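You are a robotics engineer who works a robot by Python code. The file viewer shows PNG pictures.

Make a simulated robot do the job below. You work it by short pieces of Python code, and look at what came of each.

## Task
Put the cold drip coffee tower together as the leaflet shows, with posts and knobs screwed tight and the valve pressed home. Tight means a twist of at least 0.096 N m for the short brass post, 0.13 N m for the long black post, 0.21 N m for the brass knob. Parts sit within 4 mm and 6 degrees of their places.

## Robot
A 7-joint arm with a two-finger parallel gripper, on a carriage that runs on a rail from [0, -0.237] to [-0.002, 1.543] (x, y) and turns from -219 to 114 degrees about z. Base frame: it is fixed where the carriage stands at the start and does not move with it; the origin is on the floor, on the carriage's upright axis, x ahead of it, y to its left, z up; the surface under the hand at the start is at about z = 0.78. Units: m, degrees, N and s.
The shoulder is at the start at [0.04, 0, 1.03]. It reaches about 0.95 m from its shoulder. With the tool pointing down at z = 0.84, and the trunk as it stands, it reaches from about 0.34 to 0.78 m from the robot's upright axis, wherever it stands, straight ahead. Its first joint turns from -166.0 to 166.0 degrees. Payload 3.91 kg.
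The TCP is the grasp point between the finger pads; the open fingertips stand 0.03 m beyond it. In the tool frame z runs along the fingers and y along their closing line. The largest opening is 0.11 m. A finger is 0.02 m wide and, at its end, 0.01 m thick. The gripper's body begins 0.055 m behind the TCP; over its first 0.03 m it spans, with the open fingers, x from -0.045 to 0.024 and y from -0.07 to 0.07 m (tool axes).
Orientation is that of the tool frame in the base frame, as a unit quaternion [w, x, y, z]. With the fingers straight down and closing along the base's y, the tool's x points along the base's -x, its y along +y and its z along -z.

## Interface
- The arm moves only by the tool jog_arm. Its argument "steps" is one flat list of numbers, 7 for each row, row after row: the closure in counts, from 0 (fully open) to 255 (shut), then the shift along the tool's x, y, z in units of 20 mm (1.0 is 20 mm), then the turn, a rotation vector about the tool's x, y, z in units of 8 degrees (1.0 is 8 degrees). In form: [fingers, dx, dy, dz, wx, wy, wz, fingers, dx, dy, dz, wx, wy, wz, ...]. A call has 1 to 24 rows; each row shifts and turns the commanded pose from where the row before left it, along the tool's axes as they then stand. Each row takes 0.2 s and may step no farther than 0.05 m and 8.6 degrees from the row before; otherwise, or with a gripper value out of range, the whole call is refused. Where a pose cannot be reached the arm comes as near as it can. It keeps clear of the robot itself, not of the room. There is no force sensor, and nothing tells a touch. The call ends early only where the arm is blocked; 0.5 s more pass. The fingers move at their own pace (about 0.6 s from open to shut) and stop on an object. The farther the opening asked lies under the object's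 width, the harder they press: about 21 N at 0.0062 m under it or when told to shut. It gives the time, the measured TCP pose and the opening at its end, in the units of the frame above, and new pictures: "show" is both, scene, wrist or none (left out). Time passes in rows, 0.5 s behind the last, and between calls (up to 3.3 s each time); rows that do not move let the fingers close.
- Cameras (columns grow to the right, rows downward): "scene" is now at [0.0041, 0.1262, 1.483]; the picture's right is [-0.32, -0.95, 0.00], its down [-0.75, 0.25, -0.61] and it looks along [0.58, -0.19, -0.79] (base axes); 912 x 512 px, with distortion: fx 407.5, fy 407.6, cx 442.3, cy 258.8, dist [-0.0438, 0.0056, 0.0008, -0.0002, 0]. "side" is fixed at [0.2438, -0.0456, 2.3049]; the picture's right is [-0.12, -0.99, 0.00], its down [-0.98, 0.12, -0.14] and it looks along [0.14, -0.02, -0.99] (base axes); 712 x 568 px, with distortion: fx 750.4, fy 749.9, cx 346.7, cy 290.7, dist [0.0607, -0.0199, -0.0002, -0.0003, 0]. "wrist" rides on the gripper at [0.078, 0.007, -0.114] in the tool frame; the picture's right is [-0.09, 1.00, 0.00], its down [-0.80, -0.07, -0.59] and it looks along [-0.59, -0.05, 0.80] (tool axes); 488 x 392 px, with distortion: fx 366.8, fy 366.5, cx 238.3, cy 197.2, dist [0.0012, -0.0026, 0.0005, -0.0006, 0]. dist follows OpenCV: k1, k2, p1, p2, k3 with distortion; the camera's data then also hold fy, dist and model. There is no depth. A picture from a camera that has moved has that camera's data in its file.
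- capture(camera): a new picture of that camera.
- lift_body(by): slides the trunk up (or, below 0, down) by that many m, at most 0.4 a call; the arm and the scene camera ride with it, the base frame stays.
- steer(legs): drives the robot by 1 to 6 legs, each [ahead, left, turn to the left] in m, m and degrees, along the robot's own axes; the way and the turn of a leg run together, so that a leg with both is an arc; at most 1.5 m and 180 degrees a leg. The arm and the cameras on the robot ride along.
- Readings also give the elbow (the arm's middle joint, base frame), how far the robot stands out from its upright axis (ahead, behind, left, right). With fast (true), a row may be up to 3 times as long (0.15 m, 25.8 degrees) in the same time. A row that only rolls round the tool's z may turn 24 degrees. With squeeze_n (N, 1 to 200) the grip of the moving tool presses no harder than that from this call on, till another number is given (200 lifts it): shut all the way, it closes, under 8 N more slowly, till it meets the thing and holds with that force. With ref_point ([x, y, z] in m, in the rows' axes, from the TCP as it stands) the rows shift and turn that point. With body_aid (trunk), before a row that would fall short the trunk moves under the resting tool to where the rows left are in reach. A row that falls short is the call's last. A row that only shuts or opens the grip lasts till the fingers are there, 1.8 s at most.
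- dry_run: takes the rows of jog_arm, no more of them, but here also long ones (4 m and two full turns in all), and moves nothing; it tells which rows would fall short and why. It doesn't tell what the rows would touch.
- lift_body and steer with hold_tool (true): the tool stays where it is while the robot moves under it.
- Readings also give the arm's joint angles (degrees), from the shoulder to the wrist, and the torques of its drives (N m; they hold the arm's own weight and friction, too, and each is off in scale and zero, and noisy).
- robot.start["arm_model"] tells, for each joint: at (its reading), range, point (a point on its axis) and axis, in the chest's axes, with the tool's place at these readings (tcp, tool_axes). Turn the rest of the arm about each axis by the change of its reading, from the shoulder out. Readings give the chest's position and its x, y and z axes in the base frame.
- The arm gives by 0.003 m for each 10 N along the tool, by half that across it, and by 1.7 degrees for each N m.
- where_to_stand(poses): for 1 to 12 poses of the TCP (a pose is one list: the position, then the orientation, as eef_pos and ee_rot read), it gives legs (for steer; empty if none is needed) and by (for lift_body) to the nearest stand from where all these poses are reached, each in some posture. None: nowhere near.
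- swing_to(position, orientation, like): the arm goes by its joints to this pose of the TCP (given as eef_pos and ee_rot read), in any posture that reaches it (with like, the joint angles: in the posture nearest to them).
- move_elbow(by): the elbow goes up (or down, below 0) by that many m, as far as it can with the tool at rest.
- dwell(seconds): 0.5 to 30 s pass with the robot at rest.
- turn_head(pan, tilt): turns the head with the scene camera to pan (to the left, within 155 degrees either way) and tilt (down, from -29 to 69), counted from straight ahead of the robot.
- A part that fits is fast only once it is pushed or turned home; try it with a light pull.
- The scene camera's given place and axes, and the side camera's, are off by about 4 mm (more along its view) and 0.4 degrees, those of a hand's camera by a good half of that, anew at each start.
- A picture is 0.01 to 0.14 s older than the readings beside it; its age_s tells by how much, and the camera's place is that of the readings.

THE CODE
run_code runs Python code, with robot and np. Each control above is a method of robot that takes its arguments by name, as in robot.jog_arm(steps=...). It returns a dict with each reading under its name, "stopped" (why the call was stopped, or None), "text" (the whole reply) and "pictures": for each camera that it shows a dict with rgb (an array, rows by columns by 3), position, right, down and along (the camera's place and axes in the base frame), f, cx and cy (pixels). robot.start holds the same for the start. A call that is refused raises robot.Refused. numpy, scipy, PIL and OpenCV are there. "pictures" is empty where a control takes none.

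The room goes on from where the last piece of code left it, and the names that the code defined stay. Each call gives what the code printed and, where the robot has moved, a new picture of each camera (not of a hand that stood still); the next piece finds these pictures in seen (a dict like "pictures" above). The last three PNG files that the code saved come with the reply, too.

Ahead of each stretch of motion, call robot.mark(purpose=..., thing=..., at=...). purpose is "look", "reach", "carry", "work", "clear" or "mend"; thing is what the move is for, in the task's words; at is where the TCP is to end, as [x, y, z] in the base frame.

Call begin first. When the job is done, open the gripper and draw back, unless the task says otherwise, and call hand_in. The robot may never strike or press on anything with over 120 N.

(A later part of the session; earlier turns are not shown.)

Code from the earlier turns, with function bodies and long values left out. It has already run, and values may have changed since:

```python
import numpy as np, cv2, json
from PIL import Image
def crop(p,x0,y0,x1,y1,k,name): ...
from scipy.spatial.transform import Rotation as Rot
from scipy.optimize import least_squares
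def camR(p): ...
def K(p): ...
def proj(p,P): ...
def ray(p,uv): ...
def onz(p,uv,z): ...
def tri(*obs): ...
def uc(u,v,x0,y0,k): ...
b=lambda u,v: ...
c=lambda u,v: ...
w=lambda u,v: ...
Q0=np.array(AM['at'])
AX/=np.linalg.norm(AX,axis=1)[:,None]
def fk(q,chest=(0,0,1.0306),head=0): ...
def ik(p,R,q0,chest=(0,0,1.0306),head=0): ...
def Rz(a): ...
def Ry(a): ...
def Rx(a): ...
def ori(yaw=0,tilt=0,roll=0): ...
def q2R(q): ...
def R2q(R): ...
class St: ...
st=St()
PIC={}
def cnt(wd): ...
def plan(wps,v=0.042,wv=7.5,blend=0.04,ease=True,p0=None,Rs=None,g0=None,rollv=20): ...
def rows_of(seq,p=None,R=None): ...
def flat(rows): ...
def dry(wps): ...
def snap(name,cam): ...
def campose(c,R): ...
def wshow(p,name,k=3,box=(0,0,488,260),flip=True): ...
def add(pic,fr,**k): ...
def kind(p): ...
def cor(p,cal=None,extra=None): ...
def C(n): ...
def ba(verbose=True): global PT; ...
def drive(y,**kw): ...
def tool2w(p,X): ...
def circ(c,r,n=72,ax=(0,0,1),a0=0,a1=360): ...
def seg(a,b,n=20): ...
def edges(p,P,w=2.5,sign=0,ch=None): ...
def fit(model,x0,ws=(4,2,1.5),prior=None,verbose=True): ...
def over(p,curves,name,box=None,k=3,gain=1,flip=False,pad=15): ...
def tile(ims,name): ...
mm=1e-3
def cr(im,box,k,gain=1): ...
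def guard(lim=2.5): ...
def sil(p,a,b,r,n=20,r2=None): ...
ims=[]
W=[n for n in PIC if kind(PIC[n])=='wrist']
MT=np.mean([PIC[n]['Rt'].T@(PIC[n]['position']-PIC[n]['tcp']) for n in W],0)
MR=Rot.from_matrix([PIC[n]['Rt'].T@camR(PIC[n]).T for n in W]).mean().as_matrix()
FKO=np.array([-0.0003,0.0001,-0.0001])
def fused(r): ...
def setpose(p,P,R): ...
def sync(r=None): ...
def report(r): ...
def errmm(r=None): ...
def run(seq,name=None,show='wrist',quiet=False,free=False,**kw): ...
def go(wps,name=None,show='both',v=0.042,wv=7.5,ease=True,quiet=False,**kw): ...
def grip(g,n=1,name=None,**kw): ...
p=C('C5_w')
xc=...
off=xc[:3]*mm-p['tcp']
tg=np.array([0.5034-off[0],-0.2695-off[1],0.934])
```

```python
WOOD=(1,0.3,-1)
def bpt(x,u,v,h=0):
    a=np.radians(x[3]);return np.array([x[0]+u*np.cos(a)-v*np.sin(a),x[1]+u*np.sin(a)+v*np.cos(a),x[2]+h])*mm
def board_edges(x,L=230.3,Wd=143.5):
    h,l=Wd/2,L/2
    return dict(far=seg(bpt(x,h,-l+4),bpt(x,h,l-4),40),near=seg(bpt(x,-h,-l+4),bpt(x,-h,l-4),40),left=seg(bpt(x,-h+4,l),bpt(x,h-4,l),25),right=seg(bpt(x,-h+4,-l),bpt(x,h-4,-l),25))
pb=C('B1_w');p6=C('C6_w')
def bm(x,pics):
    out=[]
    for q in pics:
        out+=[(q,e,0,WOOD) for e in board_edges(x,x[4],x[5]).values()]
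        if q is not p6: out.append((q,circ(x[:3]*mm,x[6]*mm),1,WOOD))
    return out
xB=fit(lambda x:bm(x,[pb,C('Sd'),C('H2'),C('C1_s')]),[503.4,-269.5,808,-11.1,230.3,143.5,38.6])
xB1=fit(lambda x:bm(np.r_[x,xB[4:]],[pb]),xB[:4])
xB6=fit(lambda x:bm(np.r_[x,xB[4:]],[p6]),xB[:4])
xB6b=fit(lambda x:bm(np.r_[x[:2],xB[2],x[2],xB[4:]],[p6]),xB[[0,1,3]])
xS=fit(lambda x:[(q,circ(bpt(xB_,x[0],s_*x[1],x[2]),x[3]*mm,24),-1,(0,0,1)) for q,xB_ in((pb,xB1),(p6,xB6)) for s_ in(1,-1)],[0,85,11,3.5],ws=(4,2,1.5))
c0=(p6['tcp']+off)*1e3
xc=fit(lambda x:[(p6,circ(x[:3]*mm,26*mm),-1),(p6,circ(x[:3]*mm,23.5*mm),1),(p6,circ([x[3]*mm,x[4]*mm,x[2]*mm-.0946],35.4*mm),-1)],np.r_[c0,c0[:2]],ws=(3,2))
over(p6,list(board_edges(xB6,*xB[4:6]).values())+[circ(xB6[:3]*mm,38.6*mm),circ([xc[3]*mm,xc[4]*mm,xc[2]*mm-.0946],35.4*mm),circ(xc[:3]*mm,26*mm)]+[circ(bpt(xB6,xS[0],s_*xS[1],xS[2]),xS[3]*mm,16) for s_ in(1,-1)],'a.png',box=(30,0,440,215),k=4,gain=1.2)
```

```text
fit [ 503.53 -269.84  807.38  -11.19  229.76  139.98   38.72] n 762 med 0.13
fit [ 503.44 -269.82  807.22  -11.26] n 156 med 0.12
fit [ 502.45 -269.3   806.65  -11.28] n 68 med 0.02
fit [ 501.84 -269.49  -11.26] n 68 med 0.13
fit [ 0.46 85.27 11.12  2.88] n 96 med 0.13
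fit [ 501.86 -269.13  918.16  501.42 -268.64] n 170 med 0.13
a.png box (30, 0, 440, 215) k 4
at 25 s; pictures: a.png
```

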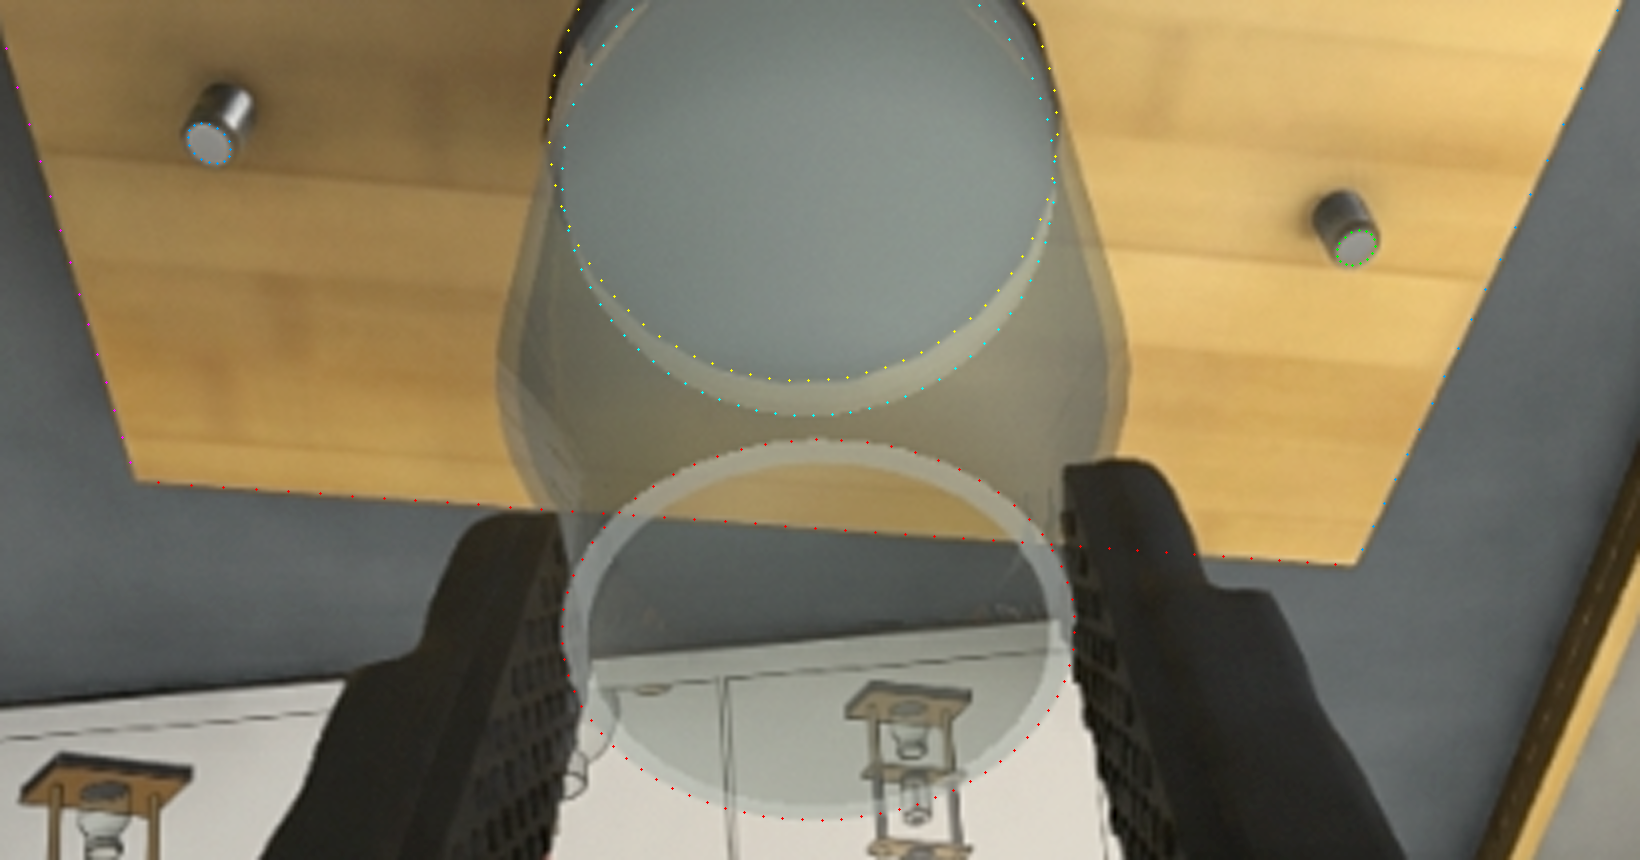

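```python
d=np.array([0.8,-0.7,0])*mm
r=go([(st.p+d+[0,0,-0.006],),(st.p+d+[0,0,-0.0155],)],v=0.006,name='C7',show='wrist')
p=C('C7_w')
x7=fit(lambda x:[(p,e,0,WOOD) for e in board_edges(x,*xB[4:6]).values()],xB6)
c0=(p['tcp']+off)*1e3
xc=fit(lambda x:[(p,circ(x[:3]*mm,26*mm),-1),(p,circ(x[:3]*mm,23.5*mm),1),(p,circ([x[3]*mm,x[4]*mm,x[2]*mm-.0946],35.4*mm),-1)],np.r_[c0,c0[:2]],ws=(3,2))
```

```text
t 26.3 pos [ 498.  -270.6  918.4] err [-1.4 -1.1 -0.1] rot [ 0.07  0.18 -0.02] w 0.0512 q [30.4, 42.5, -22.9, 84.5, 31.2, 51.2, -65.5] tau [0.07, -21.22, -1.85, -8.86, 0.4, -0.26, -0.11]
fit [ 502.81 -270.21  806.42  -11.34] n 63 med 0.11
fit [ 502.77 -271.27  903.11  502.34 -270.72] n 171 med 0.14
at 26 s; pictures: scene, wrist, side
```

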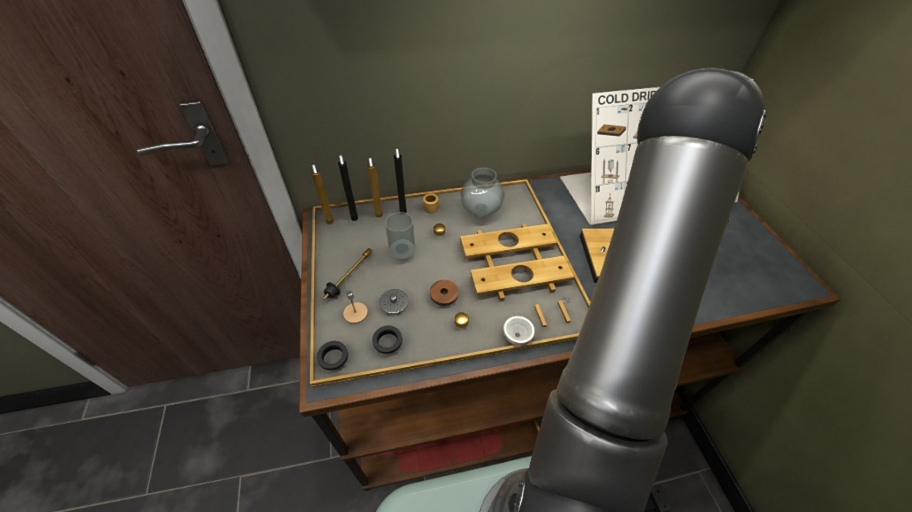

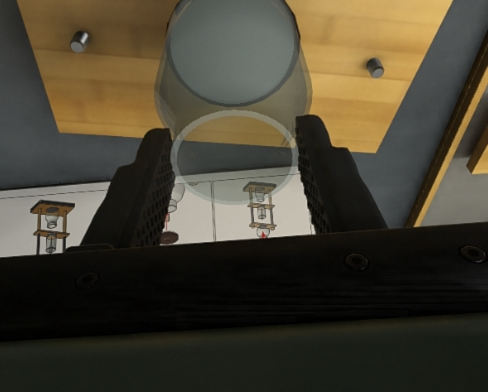

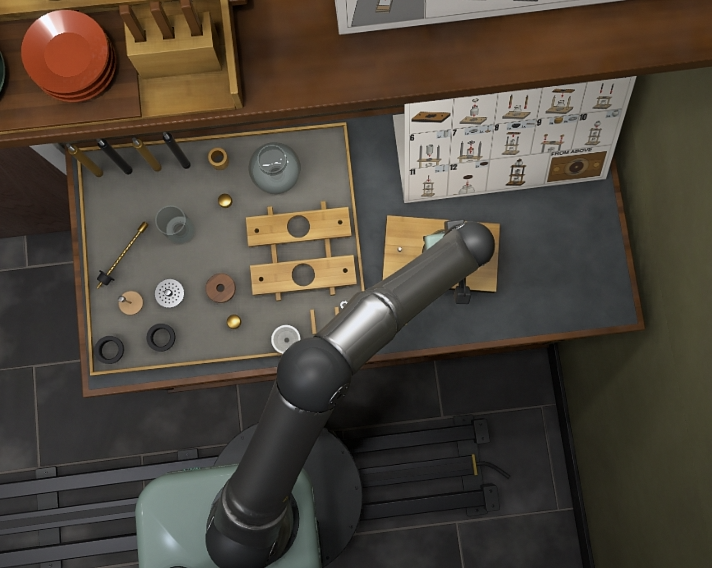

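```python
r=run([(st.p+[0.0003,0.0003,-0.0015],st.R,255)])
robot.mark(purpose='clear',thing='carafe',at=[0.495,-0.27,0.96])
grip(cnt(0.08))
robot.mark(purpose='reach',thing='funnel',at=[0.366,0.061,0.83])
r=go([(st.p+[-0.003,0,0.045],None,None,0.03),((0.46,-0.17,0.965),ori(0,6)),((0.37,0.045,0.90),ori(0),cnt(0.082)),((0.366,0.061,0.87),ori(0),None,0.03)],name='F1')
p=C('F1_w')
xf=fit(lambda x:[(q,circ(x[:3]*mm,x[3]*mm),-1) for q in (p,C('C6_s'),C('H2'))],[365.8,60.8,811.4,29.5])
xf1=fit(lambda x:[(p,circ(np.r_[x[:2],xf[2]]*mm,x[2]*mm),-1)],xf[[0,1,3]])
ps=C('F1_s')
tile([over(p,[circ(xf[:3]*mm,xf[3]*mm)],None,k=4),over(ps,[circ([.503,-.27,.9025],.026),circ([.503,-.27,.807],.0386)],None,k=7)],'a.png')
```

```text
t 26.8 pos [ 498.7 -269.1  917.8] err [-1.   0.1  0.8] rot [-0.02  0.17  0.  ] w 0.0512 q [30.3, 42.5, -22.8, 84.6, 31.2, 50.9, -65.5] tau [0.58, -20.96, -2.02, -8.34, 0.38, -0.25, -0.11]
t 27.4 pos [ 498.7 -269.1  917.9] err [-1.   0.1  0.9] rot [-0.02  0.16  0.  ] w 0.0801 q [30.3, 42.5, -22.8, 84.6, 31.2, 50.9, -65.5] tau [-0.03, -20.56, -1.94, -7.93, 0.31, -0.08, -0.09]
t 30.3 pos [365.1  61.6 870.9] err [-0.9  0.6  0.9] rot [ 0.09  0.04 -0.25] w 0.0809 q [-7.3, 18.2, -24.8, 137.3, 16.9, 27.2, -31.2] tau [-0.24, -11.36, -0.82, -4.75, 0.14, 0.04, -0.09]
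fit [365.28  61.48 813.55  28.63] n 210 med 0.15
fit [365.23  61.52  28.61] n 66 med 0.11
at 30 s; pictures: scene, wrist, side, a.png
```

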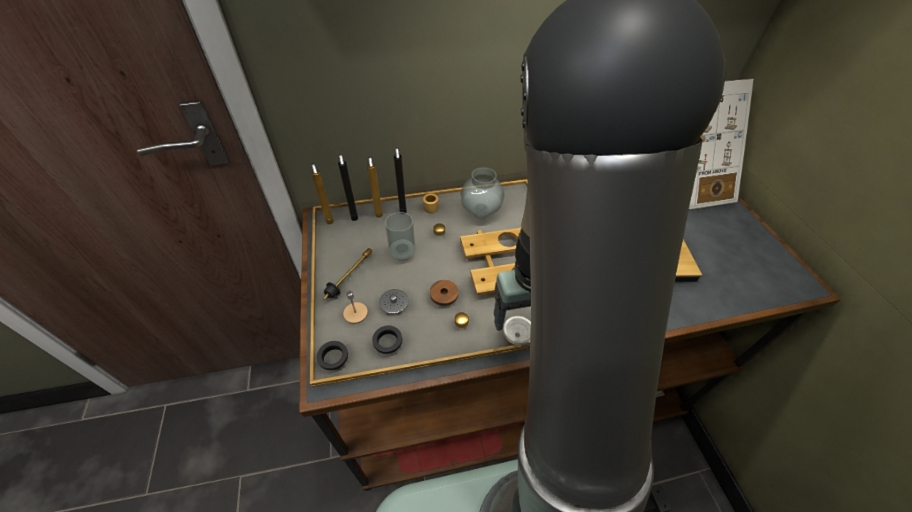

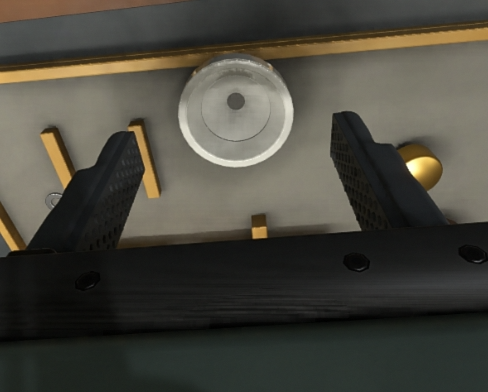

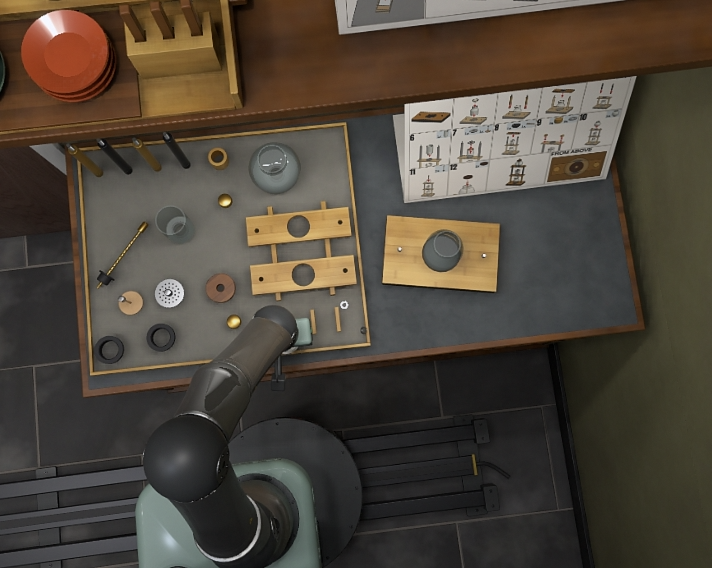

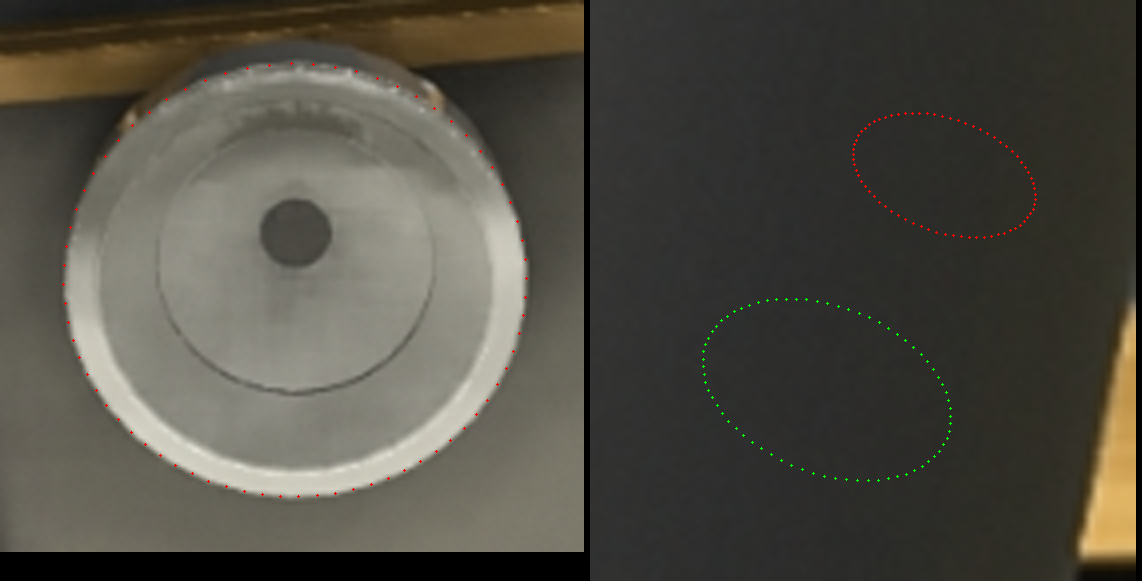

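```python
def relax(k=0.5):
    P,Rm=fused(st.last);st.p=st.p+k*(P-st.p);st.R=Rot.from_rotvec(k*Rot.from_matrix(Rm@st.R.T).as_rotvec()).as_matrix()@st.R
def refit_circle(p,c,r,sign=-1,ch=None,ws=(4,2,1.5),**k): return fit(lambda x:[(p,circ([x[0]*mm,x[1]*mm,c[2]*mm],x[2]*mm,**k),sign,ch)],[c[0],c[1],r],ws=ws)
relax(0.7)
go([((0.3653,0.0615,0.834),ori(0),cnt(0.074))],v=0.02,name='F2',show='wrist');guard()
x=refit_circle(C('F2_w'),[365.3,61.5,813.5],28.6);assert np.abs(x-[365.3,61.5,28.6]).max()<2
r=grip(255,name='F3');assert 0.053<r['width']<0.06
p=C('F3_w');x=fit(lambda x:[(p,circ(x*mm,28.6*mm),-1)],[x[0],x[1],813.5]);off=x*mm-p['tcp'];print(off)
robot.mark(purpose='carry',thing='funnel',at=[0.503,-0.27,0.937])
tg=np.array([0.5028-off[0],-0.270-off[1],0.956])
r=go([(st.p+[0.004,0,0.035],None,None,0.03),((0.41,-0.04,0.95),),(tg+[-0.01,0.03,0.018],),(tg,None,None,0.02)],name='F4')
p=C('F4_w');c0=(p['tcp']+off)*1e3
xf=fit(lambda x:[(p,circ(x*mm,28.6*mm),-1)],c0)
x7=fit(lambda x:[(p,e,0,WOOD) for e in board_edges(x,*xB[4:6]).values()],xB6)
over(p,[circ(xf*mm,.0286),circ([.5028,-.27,.9025],.026),circ([.5028,-.27,.808],.0354)],'a.png',k=4)
```

```text
t 31.3 pos [365.2  61.2 834.8] err [-0.1 -0.3  0.8] rot [0.02 0.09 0.3 ] w 0.0746 q [-3.9, 24.1, -21.3, 137.7, 24.0, 21.5, -38.4] tau [0.31, -12.66, -1.06, -4.25, 0.08, -0.09, -0.1]
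fit [365.24  60.97  28.58] n 67 med 0.13
t 32.2 pos [365.3  61.5 833.5] err [-0.   0.  -0.5] rot [0.09 0.08 0.25] w 0.0563 q [-3.7, 24.2, -21.0, 137.8, 24.1, 21.3, -38.5] tau [-0.23, -12.12, -0.94, -4.04, 0.09, -0.03, -0.01]
fit [365.51  61.1  812.96] n 68 med 0.17
[ 0.0002 -0.0004 -0.0205]
t 35.4 pos [ 503.7 -269.   954.8] err [ 1.1  0.5 -1.2] rot [0.05 0.08 0.3 ] w 0.0563 q [26.0, 45.6, -28.0, 73.1, 21.5, 66.5, -55.6] tau [0.03, -21.25, -2.53, -8.33, 0.15, 0.02, -0.06]
fit [ 504.69 -269.36  932.92] n 61 med 0.25
fit [ 503.32 -270.12  806.86  -11.24] n 47 med 0.01
a.png box (151, 0, 318, 223) k 4
at 35 s; pictures: scene, wrist, side, a.png
```

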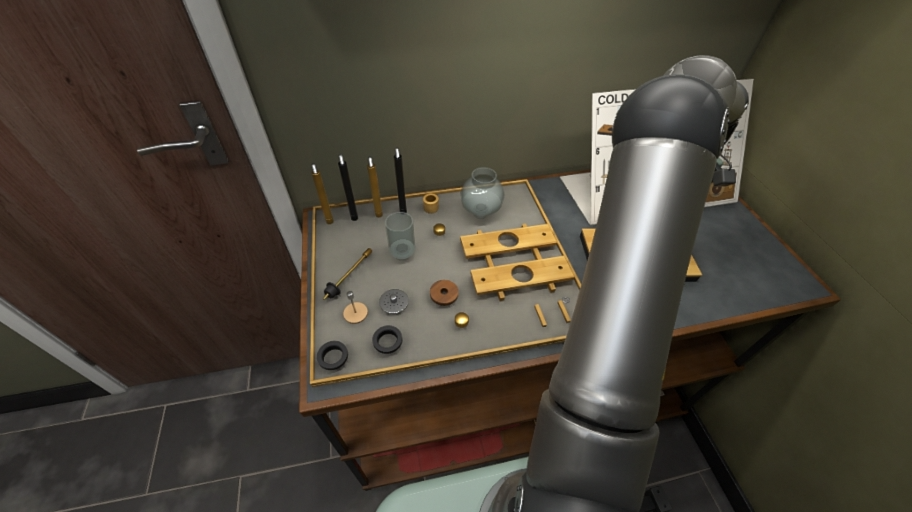

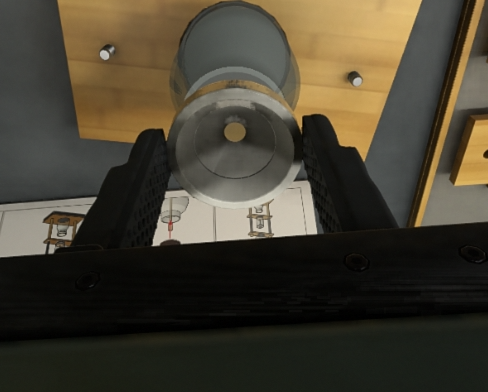

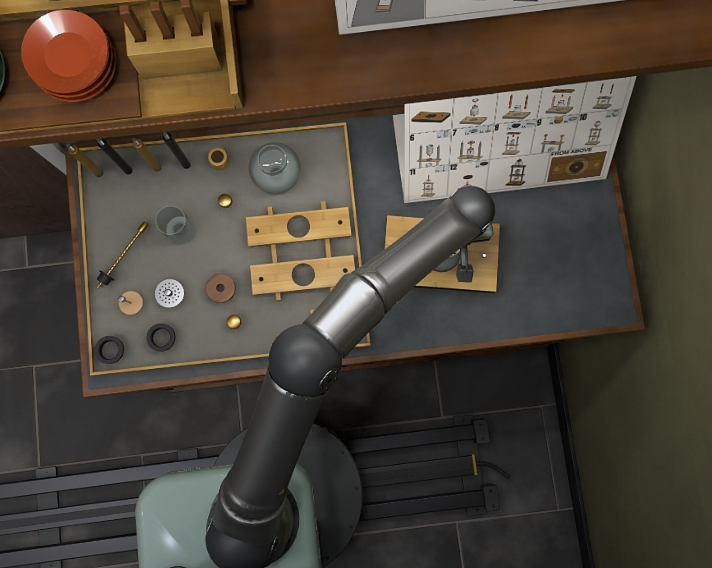

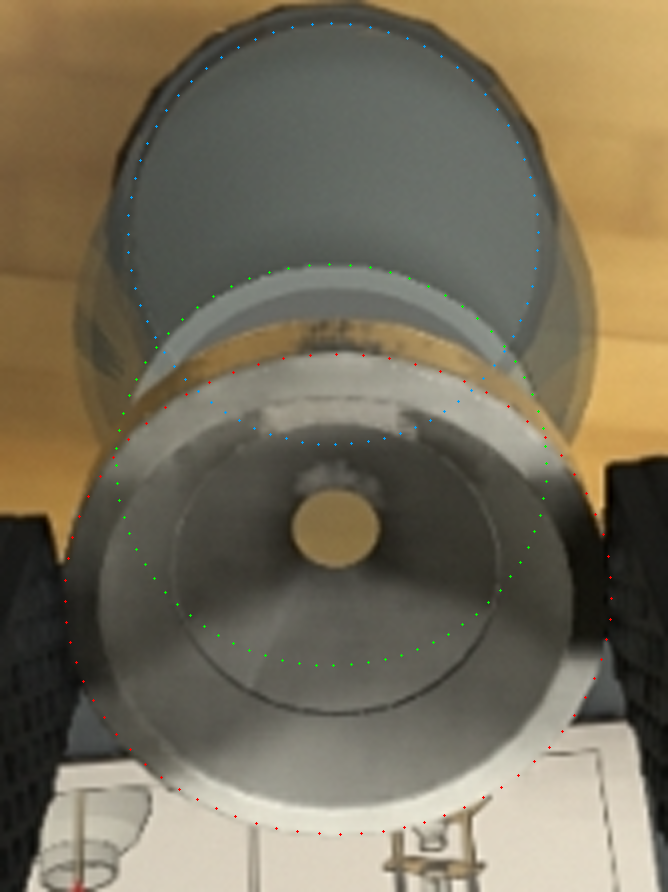

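```python
def Jv(q):
    a,B,js=fk(np.array(q));J=np.zeros((6,7));R=np.eye(3)
    for i in range(7):
        ax=R@AX[i];J[:3,i]=np.cross(ax,a-js[i]);J[3:,i]=ax
        R=R@Rot.from_rotvec(AX[i]*np.radians(q[i]-Q0[i])).as_matrix()
    return J
def gfeat(q):
    a,B,js=fk(np.array(q));J=Jv(q);A=J[3:].T;F=np.zeros((7,3))
    for k,(pt,upto) in enumerate(((js[3],3),(js[5],5),(a,7))):
        for i in range(upto): F[i,k]=np.cross(A[i],pt-js[i])[2]*9.81
    return F
def fitgrav(logs):
    global GM
    F=np.array([gfeat(L['joint angles']) for L in logs]);T=np.array([L['joint torques'] for L in logs])
    f=lambda x:np.r_[(((F@x[:3])*np.r_[1,1,1,x[10],1,1,1]+x[3:10]-T)/[.4,.35,.25,.3,.08,.08,.04]).ravel(),(x[10]-1)*10]
    r=least_squares(f,np.r_[1,1,.3,np.zeros(7),1],loss='cauchy');GM=r.x
    print('grav',GM.round(2),np.median(np.abs(r.fun[:-1].reshape(-1,7)),0)*1.48*[.4,.35,.25,.3,.08,.08,.04])
def tauext(r=None):
    r=r or st.last;return -(np.array(r['joint torques'])-((gfeat(r['joint angles'])@GM[:3])*np.r_[1,1,1,GM[10],1,1,1]+GM[3:10]))
def force(r=None):
    r=r or st.last;J=Jv(r['joint angles']);w=1/np.array([.4,.35,.25,.3,.08,.08,.04])
    A=np.r_[J.T*w[:,None],np.diag([.2,.2,.01,3,3,1])];return np.linalg.lstsq(A,np.r_[tauext(r)*w,np.zeros(6)],rcond=None)[0]
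fitgrav(st.log)
print([round(force(L)[2],1) for L in st.log])
d=np.array([-1.0,-0.6,0])*mm
r=go([(st.p+d+[0,0,-0.007],),(st.p+d+[0,0,-0.019],)],v=0.007,name='F5',show='wrist');print(force().round(2))
```

```text
grav [ 3.14  1.32  0.65 -0.01 -0.61  0.17 -0.47  0.15 -0.01 -0.09  1.24] [0.425  0.3496 0.2624 0.4116 0.0613 0.1411 0.0313]
[np.float64(0.7), np.float64(-0.1), np.float64(0.9), np.float64(0.2), np.float64(24.4), np.float64(24.9), np.float64(-0.2), np.float64(-0.1), np.float64(0.2), np.float64(-1.6), np.float64(-1.0), np.float64(-0.4), np.float64(0.0), np.float64(-0.3), np.float64(-0.4), np.float64(0.8), np.float64(-0.1)]
t 37.2 pos [ 503.  -270.6  937.3] err [ 1.4 -0.4  0.3] rot [0.07 0.13 0.32] w 0.0563 q [26.4, 46.7, -27.5, 74.0, 21.8, 64.6, -56.1] tau [-0.21, -21.57, -2.93, -8.67, 0.12, -0.1, -0.08]
[-0.9   0.83 -0.58 -0.05 -0.16  0.01]
at 37 s; pictures: scene, wrist, side
```

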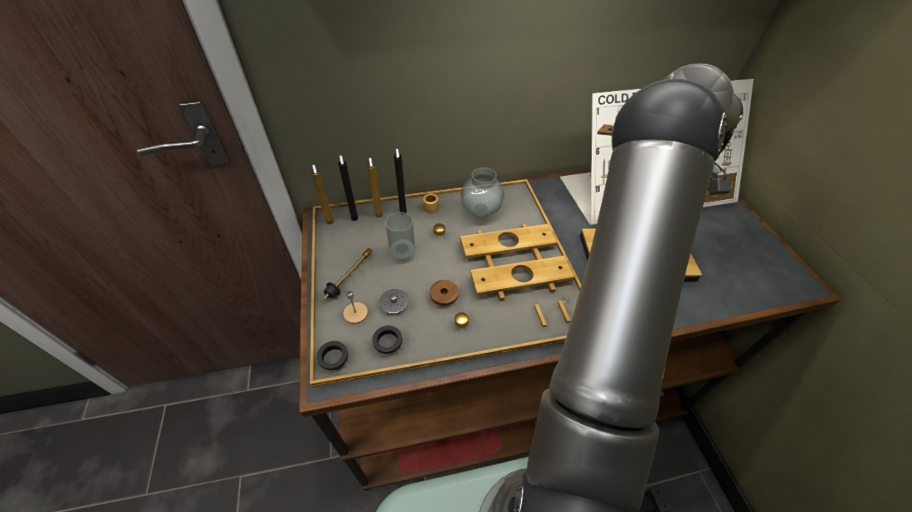

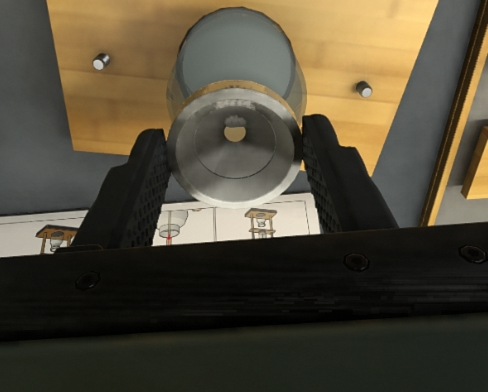

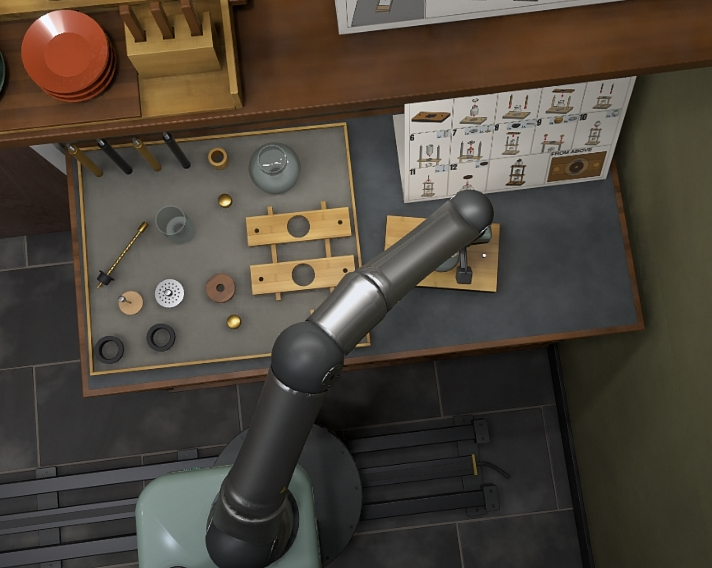

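```python
def touch(step,nmax,thr=1.8,dirn=(0,0,-1)):
    dirn=np.array(dirn,float)
    for i in range(nmax):
        r=run([(st.p+dirn*step*mm,st.R,st.g)],quiet=True);f=force();print('  z cmd',round(st.p[2]*1e3,1),'err',errmm().round(1),'F',f.round(2))
        if -f[:3]@dirn>thr: return True
    return False
touch(3.5,2)
p=snap('F6_w','wrist');setpose(p,*fused(st.last));p=C('F6_w')
xf=fit(lambda x:[(p,circ(x*mm,28.6*mm),-1)],(p['tcp']+off)*1e3)
```

```text
z cmd 933.5 err [ 0.6 -0.2  0.9] F [-0.82  1.53  0.22 -0.06 -0.1   0.05]
  z cmd 930.0 err [0.6 0.5 4.2] F [-1.72  1.83  8.12  0.09 -0.17  0.07]
fit [ 503.11 -269.83  912.58] n 60 med 0.31
at 38 s; pictures: scene, wrist, side
```

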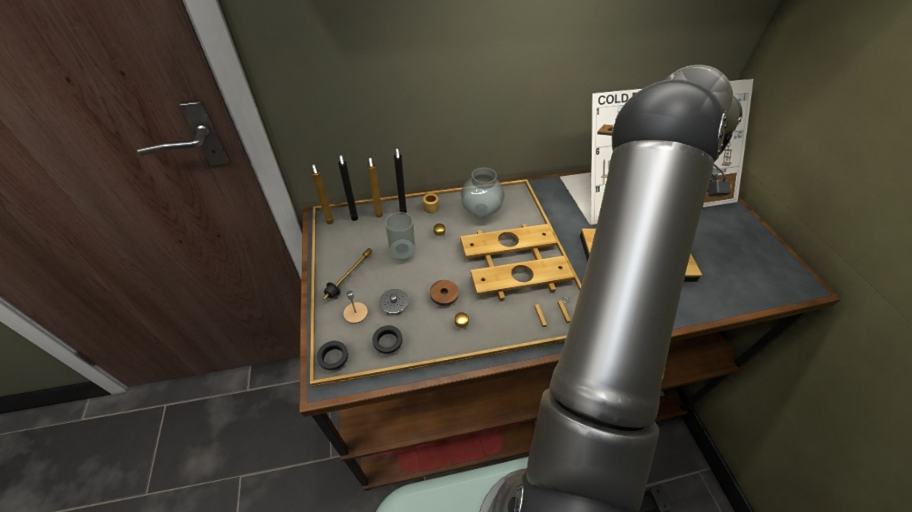

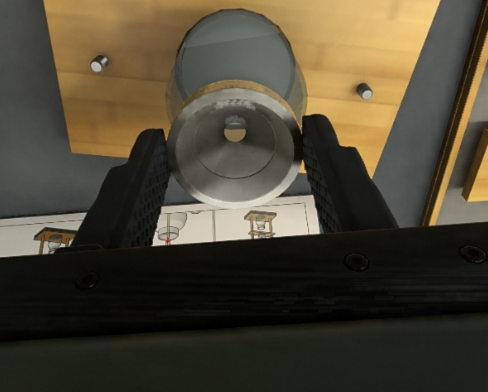

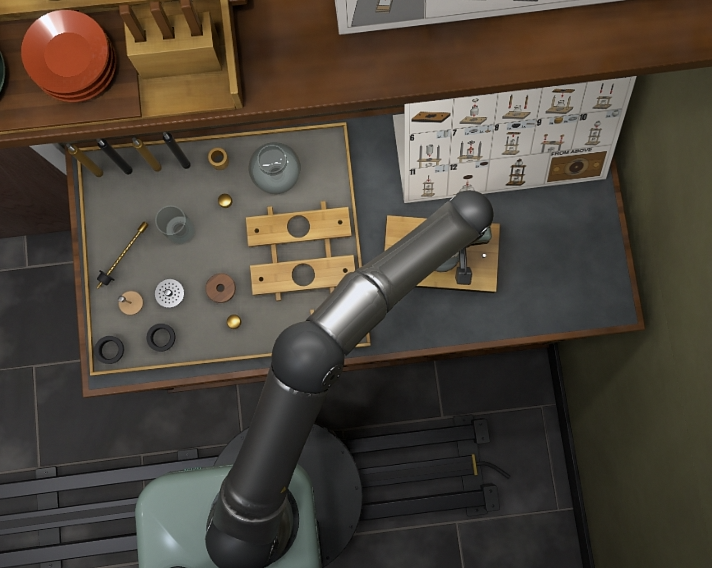

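```python
robot.mark(purpose='clear',thing='funnel',at=[0.503,-0.27,1.04])
run([(st.p+[0,0,0.003],st.R,255),(st.p+[0,0,0.003],st.R,cnt(0.076)),(st.p+[0,0,0.003],st.R,cnt(0.076))])
def lift(by,**kw):
    r=robot.lift_body(by=by,**kw);st.last=r;sync(r);print('lift',r['chest position'],st.p,r['stopped']);return r
lift(0.105)
print('table corner',onz(C('C1_w'),uc(880,680,0,0,3),0.786))
def postm(p,x,y,r,z0=.79,z1=.90,n=25): return [(p,e,0) for e in sil(p,[x*mm,y*mm,z0+.012],[x*mm,y*mm,z1],r*mm,n)]
POST={}
for k,vs in (('p1',['C1_w']),('p2',['C1_w','C3_w']),('p3',['C3_w']),('p4',['C1_w','C3_w','C4_w'])):
    P=PT[k]*1e3
    POST[k]=fit(lambda x:sum([postm(C(n),*x,z1=.85) for n in vs]+[postm(C(n),*x,z1=.93) for n in('C6_s','F4_s')]+[postm(C('Sd'),*x,z1=.93)],[]),[P[0]+2.5,P[1]+1,8.3],ws=(3,2,1.5))
pp=np.r_[POST['p3'][:2]*mm,1.02]
for z in(1.02,0.93): print(ik(np.r_[pp[:2],z],ori(0),np.array([-10,60,0,40,0,80,0.]),st.last['chest position']))
```

```text
t 38.9 pos [ 503.1 -269.5  932.6] err [ 1.6  0.6 -0.4] rot [-0.17  0.17  0.35] w 0.0756 q [26.1, 46.8, -27.4, 74.7, 21.7, 63.7, -56.0] tau [-0.34, -21.86, -3.17, -7.73, 0.05, -0.09, -0.01]
lift [0.0, 0.1509, 1.133] [ 0.5023 -0.2704  1.037 ] None
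table corner [0.8251 0.4753 0.786 ]
fit [753.97 407.38   8.42] n 191 med 0.25
fit [753.83 348.44   8.28] n 248 med 0.13
fit [755.76 288.73   8.7 ] n 199 med 0.34
fit [754.21 229.18   8.7 ] n 246 med 0.38
(array([-11.0247,  68.3564,  -0.5155,  29.7046,   0.4857,  81.94  ,  10.775 ]), np.float64(0.00016818286091364952))
(array([-11.0749,  72.9628,  -0.6192,  34.7034,   0.6233,  72.3357,  10.713 ]), np.float64(6.444121350496278e-05))
at 41 s; pictures: scene, wrist, side
```

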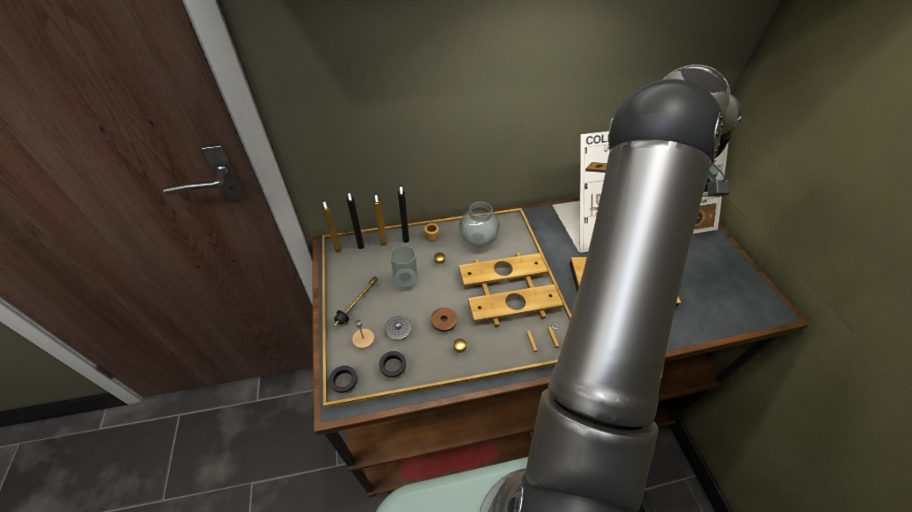

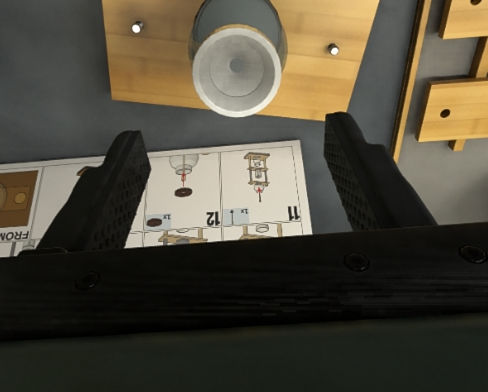

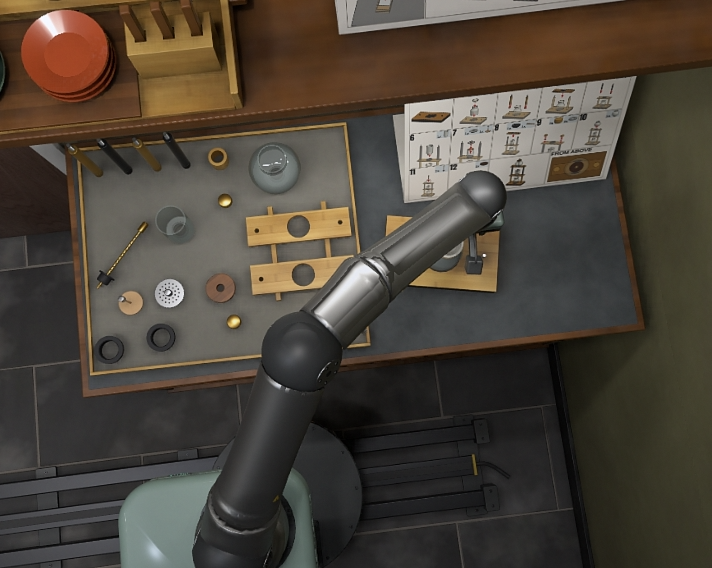

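```python
PIC['G0_w']=seen['wrist'];setpose(PIC['G0_w'],*fused(dict(st.last,pictures={'wrist':seen['wrist']})))
robot.mark(purpose='reach',thing='short brass post',at=[0.755,0.2887,0.93])
r=go([((0.64,0.10,1.04),ori(0),cnt(0.055)),((0.745,0.28,1.03),None,cnt(0.042)),((0.7545,0.2887,1.005),None,None,0.025)],name='P1')
Image.fromarray(cr(PIC['P1_w'],(100,0,380,240),5,1.4)).save('a.png')
```

```text
t 44.7 pos [ 756.9  286.1 1008.9] err [ 2.4 -2.6  3.9] rot [ 0.07  0.2  -0.47] w 0.0423 q [-16.3, 70.4, -22.7, 29.8, 21.7, 82.1, 5.6] tau [-0.55, -26.39, -1.04, -8.5, 0.19, -0.14, -0.14]
at 45 s; pictures: scene, wrist, side, a.png
```

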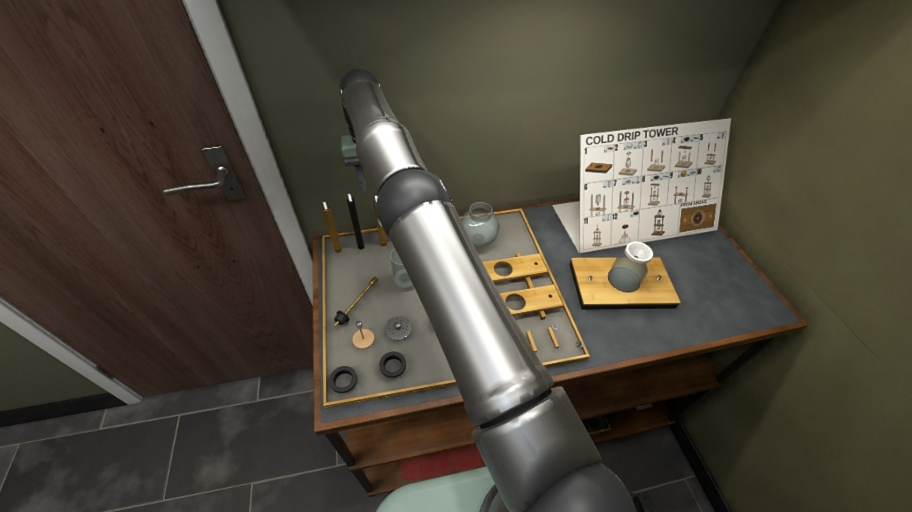

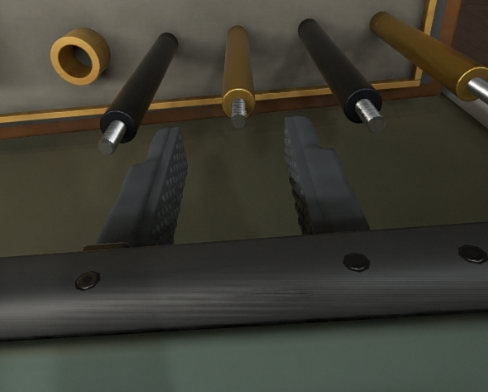

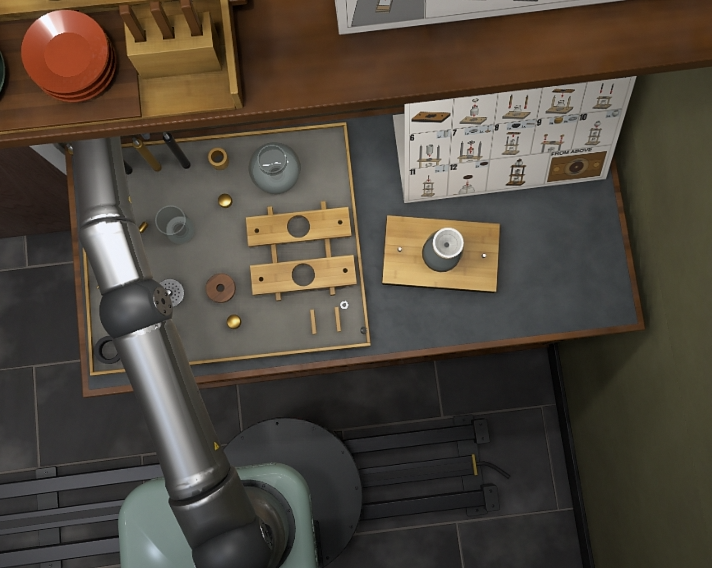

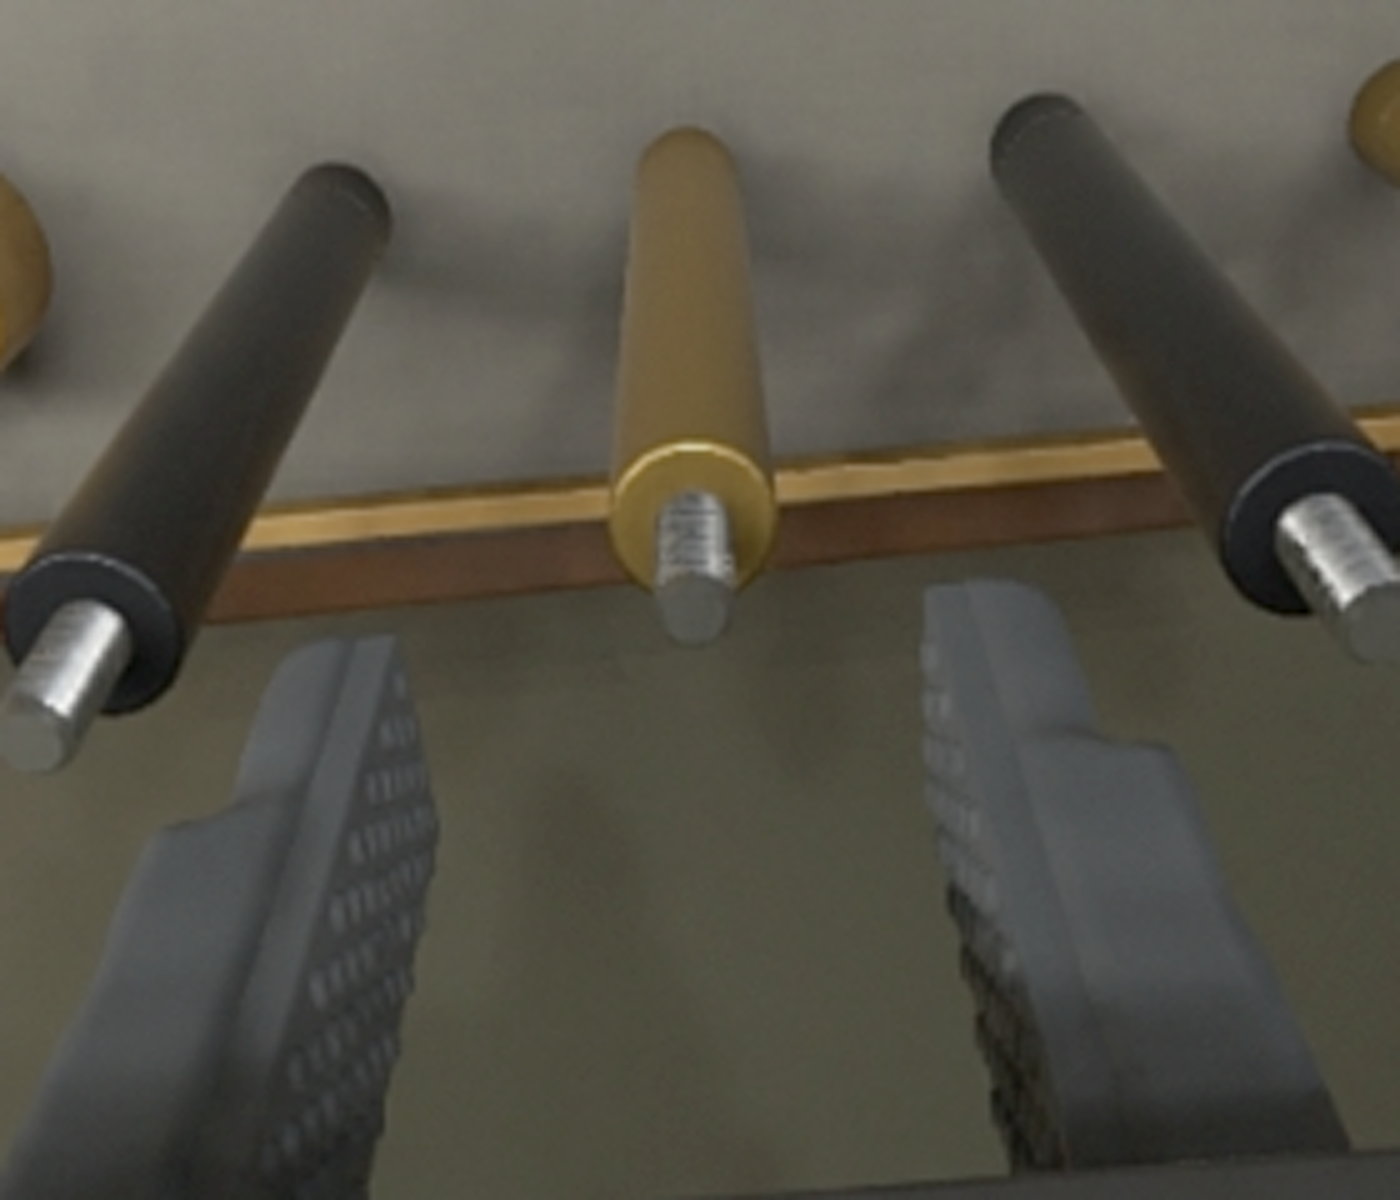

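```python
st.P=np.diag([9,9,9,.1**2,.1**2,.3**2]);st.pk=st.p.copy()
def skew(v): return np.array([[0,-v[2],v[1]],[v[2],0,-v[0]],[-v[1],v[0],0]])
def ekf(r=None):
    dp=(st.p-st.pk)*1e3;F=np.eye(6);F[:3,3:]=-skew(dp)*np.pi/180
    P=F@st.P@F.T+np.diag([.1**2]*3+[.01**2]*3)+np.diag([(np.linalg.norm(dp)*.0007)**2]*3+[0]*3)
    Pm,Rm=fused(r or st.last);e=np.r_[(Pm-st.p)*1e3,np.degrees(Rot.from_matrix(Rm@st.R.T).as_rotvec())]
    Kk=P@np.linalg.inv(P+np.diag([.55**2]*3+[.15**2,.15**2,.3**2]));d=Kk@e;st.P=(np.eye(6)-Kk)@P
    st.p=st.p+d[:3]*mm;st.R=Rot.from_rotvec(np.radians(d[3:])).as_matrix()@st.R;st.pk=st.p.copy();return d
def shift_belief(d,sp=2.,sy=0.):
    st.p=st.p+d;st.pk=st.pk+d;st.P=st.P+np.diag([sp**2]*3+[0,0,sy**2])
def drive(y,**kw):
    c0=np.array(st.last['chest position']);r=robot.steer(legs=[[0,float(y-c0[1]),0]],**kw);st.last=r
    shift_belief((np.array(r['chest position'])-c0)*(0 if kw.get('hold_tool') else 1),1.5,.1);print('drive',r['chest position'],r['chest axes'][0],errmm().round(1),r['stopped']);ekf();return r
def lift(by,**kw):
    r=robot.lift_body(by=by,**kw);st.last=r;shift_belief(np.array([0,0,0 if kw.get('hold_tool') else by]),2.);print('lift',r['chest position'],errmm().round(1),r['stopped']);return r
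st.R=Rz(-0.3)@st.R;print(ekf(),st.last['chest position'])
p=C('P1_w')
def postfull(p,x,y,zt,r,zb=.789):
    return [(p,e,0) for e in sil(p,[x*mm,y*mm,zb+.012],[x*mm,y*mm,zt*mm-.012],r*mm,30)]+[(p,circ([x*mm,y*mm,zt*mm],r*mm,16,a0=-85,a1=-35),0),(p,circ([x*mm,y*mm,zt*mm],r*mm,16,a0=35,a1=85),0)]
old={'p2':['C1_w','C3_w'],'p3':['C3_w'],'p4':['C1_w','C3_w','C4_w']}
for k,zt in(('p2',954),('p3',939),('p4',954)):
    x0=np.r_[POST[k][:2],zt,8.7]
    POST[k+'b']=fit(lambda x:postfull(p,*x)+[(p,circ([x[0]*mm,x[1]*mm,.789],x[3]*mm,16,a0=120,a1=240),0)],x0,ws=(5,3,2,1.5))
cs=[]
for k in('p2b','p3b','p4b'):
    x=POST[k];cs.append(np.concatenate([m[1] for m in postfull(p,*x)]+[circ([x[0]*mm,x[1]*mm,.789],x[3]*mm,10,a0=120,a1=240),circ([x[0]*mm,x[1]*mm,x[2]*mm+.021],.003,12)]))
over(p,cs,'a.png',k=5,gain=1.4,pad=8)
```

```text
[ 2.3327 -2.471   3.7478  0.0229  0.061  -0.0828] [0.0006, 0.1495, 1.1351]
fit [756.08 347.63 954.83   8.77] n 106 med 0.13
fit [755.14 287.62 936.93   8.96] n 106 med 0.14
fit [754.35 227.78 955.51   8.79] n 104 med 0.12
a.png box (90, 10, 391, 162) k 5
at 45 s; pictures: a.png
```

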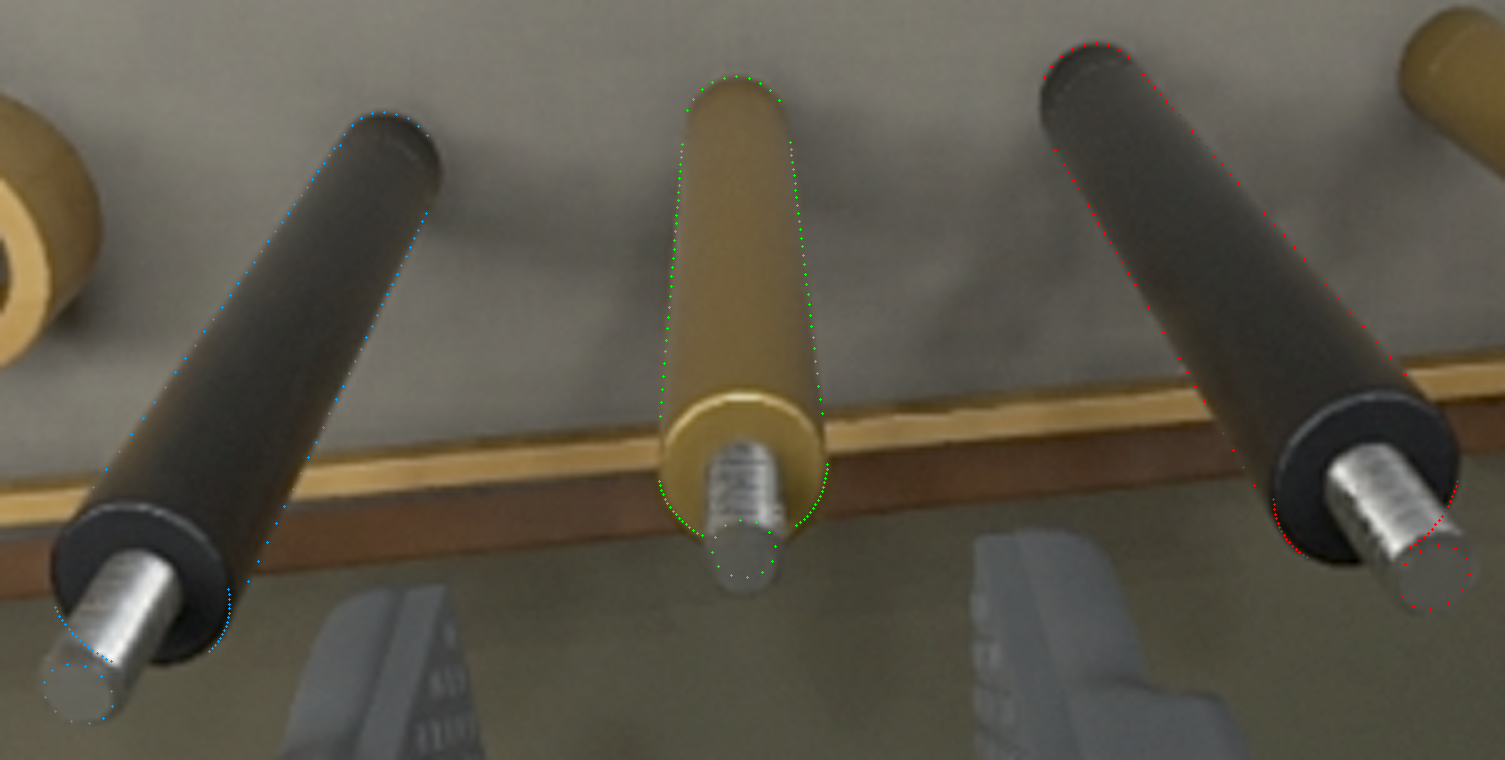

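```python
r=go([((0.7551,0.2876,0.985),ori(0),cnt(0.036)),((0.7551,0.2876,0.928),)],v=0.025,name='P2',show='wrist');guard();print(ekf().round(2))
def postlow(p,x,y,zb,r,ln=0.085,a=0): return [(p,e,0) for e in sil(p,[x*mm,y*mm,zb*mm+.012],[x*mm,y*mm,zb*mm+ln],r*mm,30)]+[(p,circ([x*mm,y*mm,zb*mm],r*mm,20,a0=a+115,a1=a+245),0)]
p=C('P2_w');x=fit(lambda x:postlow(p,x[0],x[1],789,x[2]),[755.1,287.6,8.9],ws=(5,3,2))
print('rel',x[:2]-p['tcp'][:2]*1e3)
Image.fromarray(over(p,[m[1] for m in postlow(p,x[0],x[1],789,x[2])],None,box=(130,0,350,240),k=5,gain=1.5)).save('a.png')
```

```text
t 46.1 pos [755.9 288.6 928.2] err [0.8 1.  0.2] rot [0.2  0.12 0.08] w 0.0354 q [-16.9, 74.6, -21.4, 34.2, 21.7, 73.6, 4.5] tau [0.12, -25.74, -1.73, -8.97, 0.08, 0.08, -0.06]
[0.38 0.54 0.12 0.06 0.02 0.03]
fit [756.24 287.69   9.01] n 80 med 0.13
rel [ 0.3447 -0.9054]
at 46 s; pictures: scene, wrist, side, a.png
```

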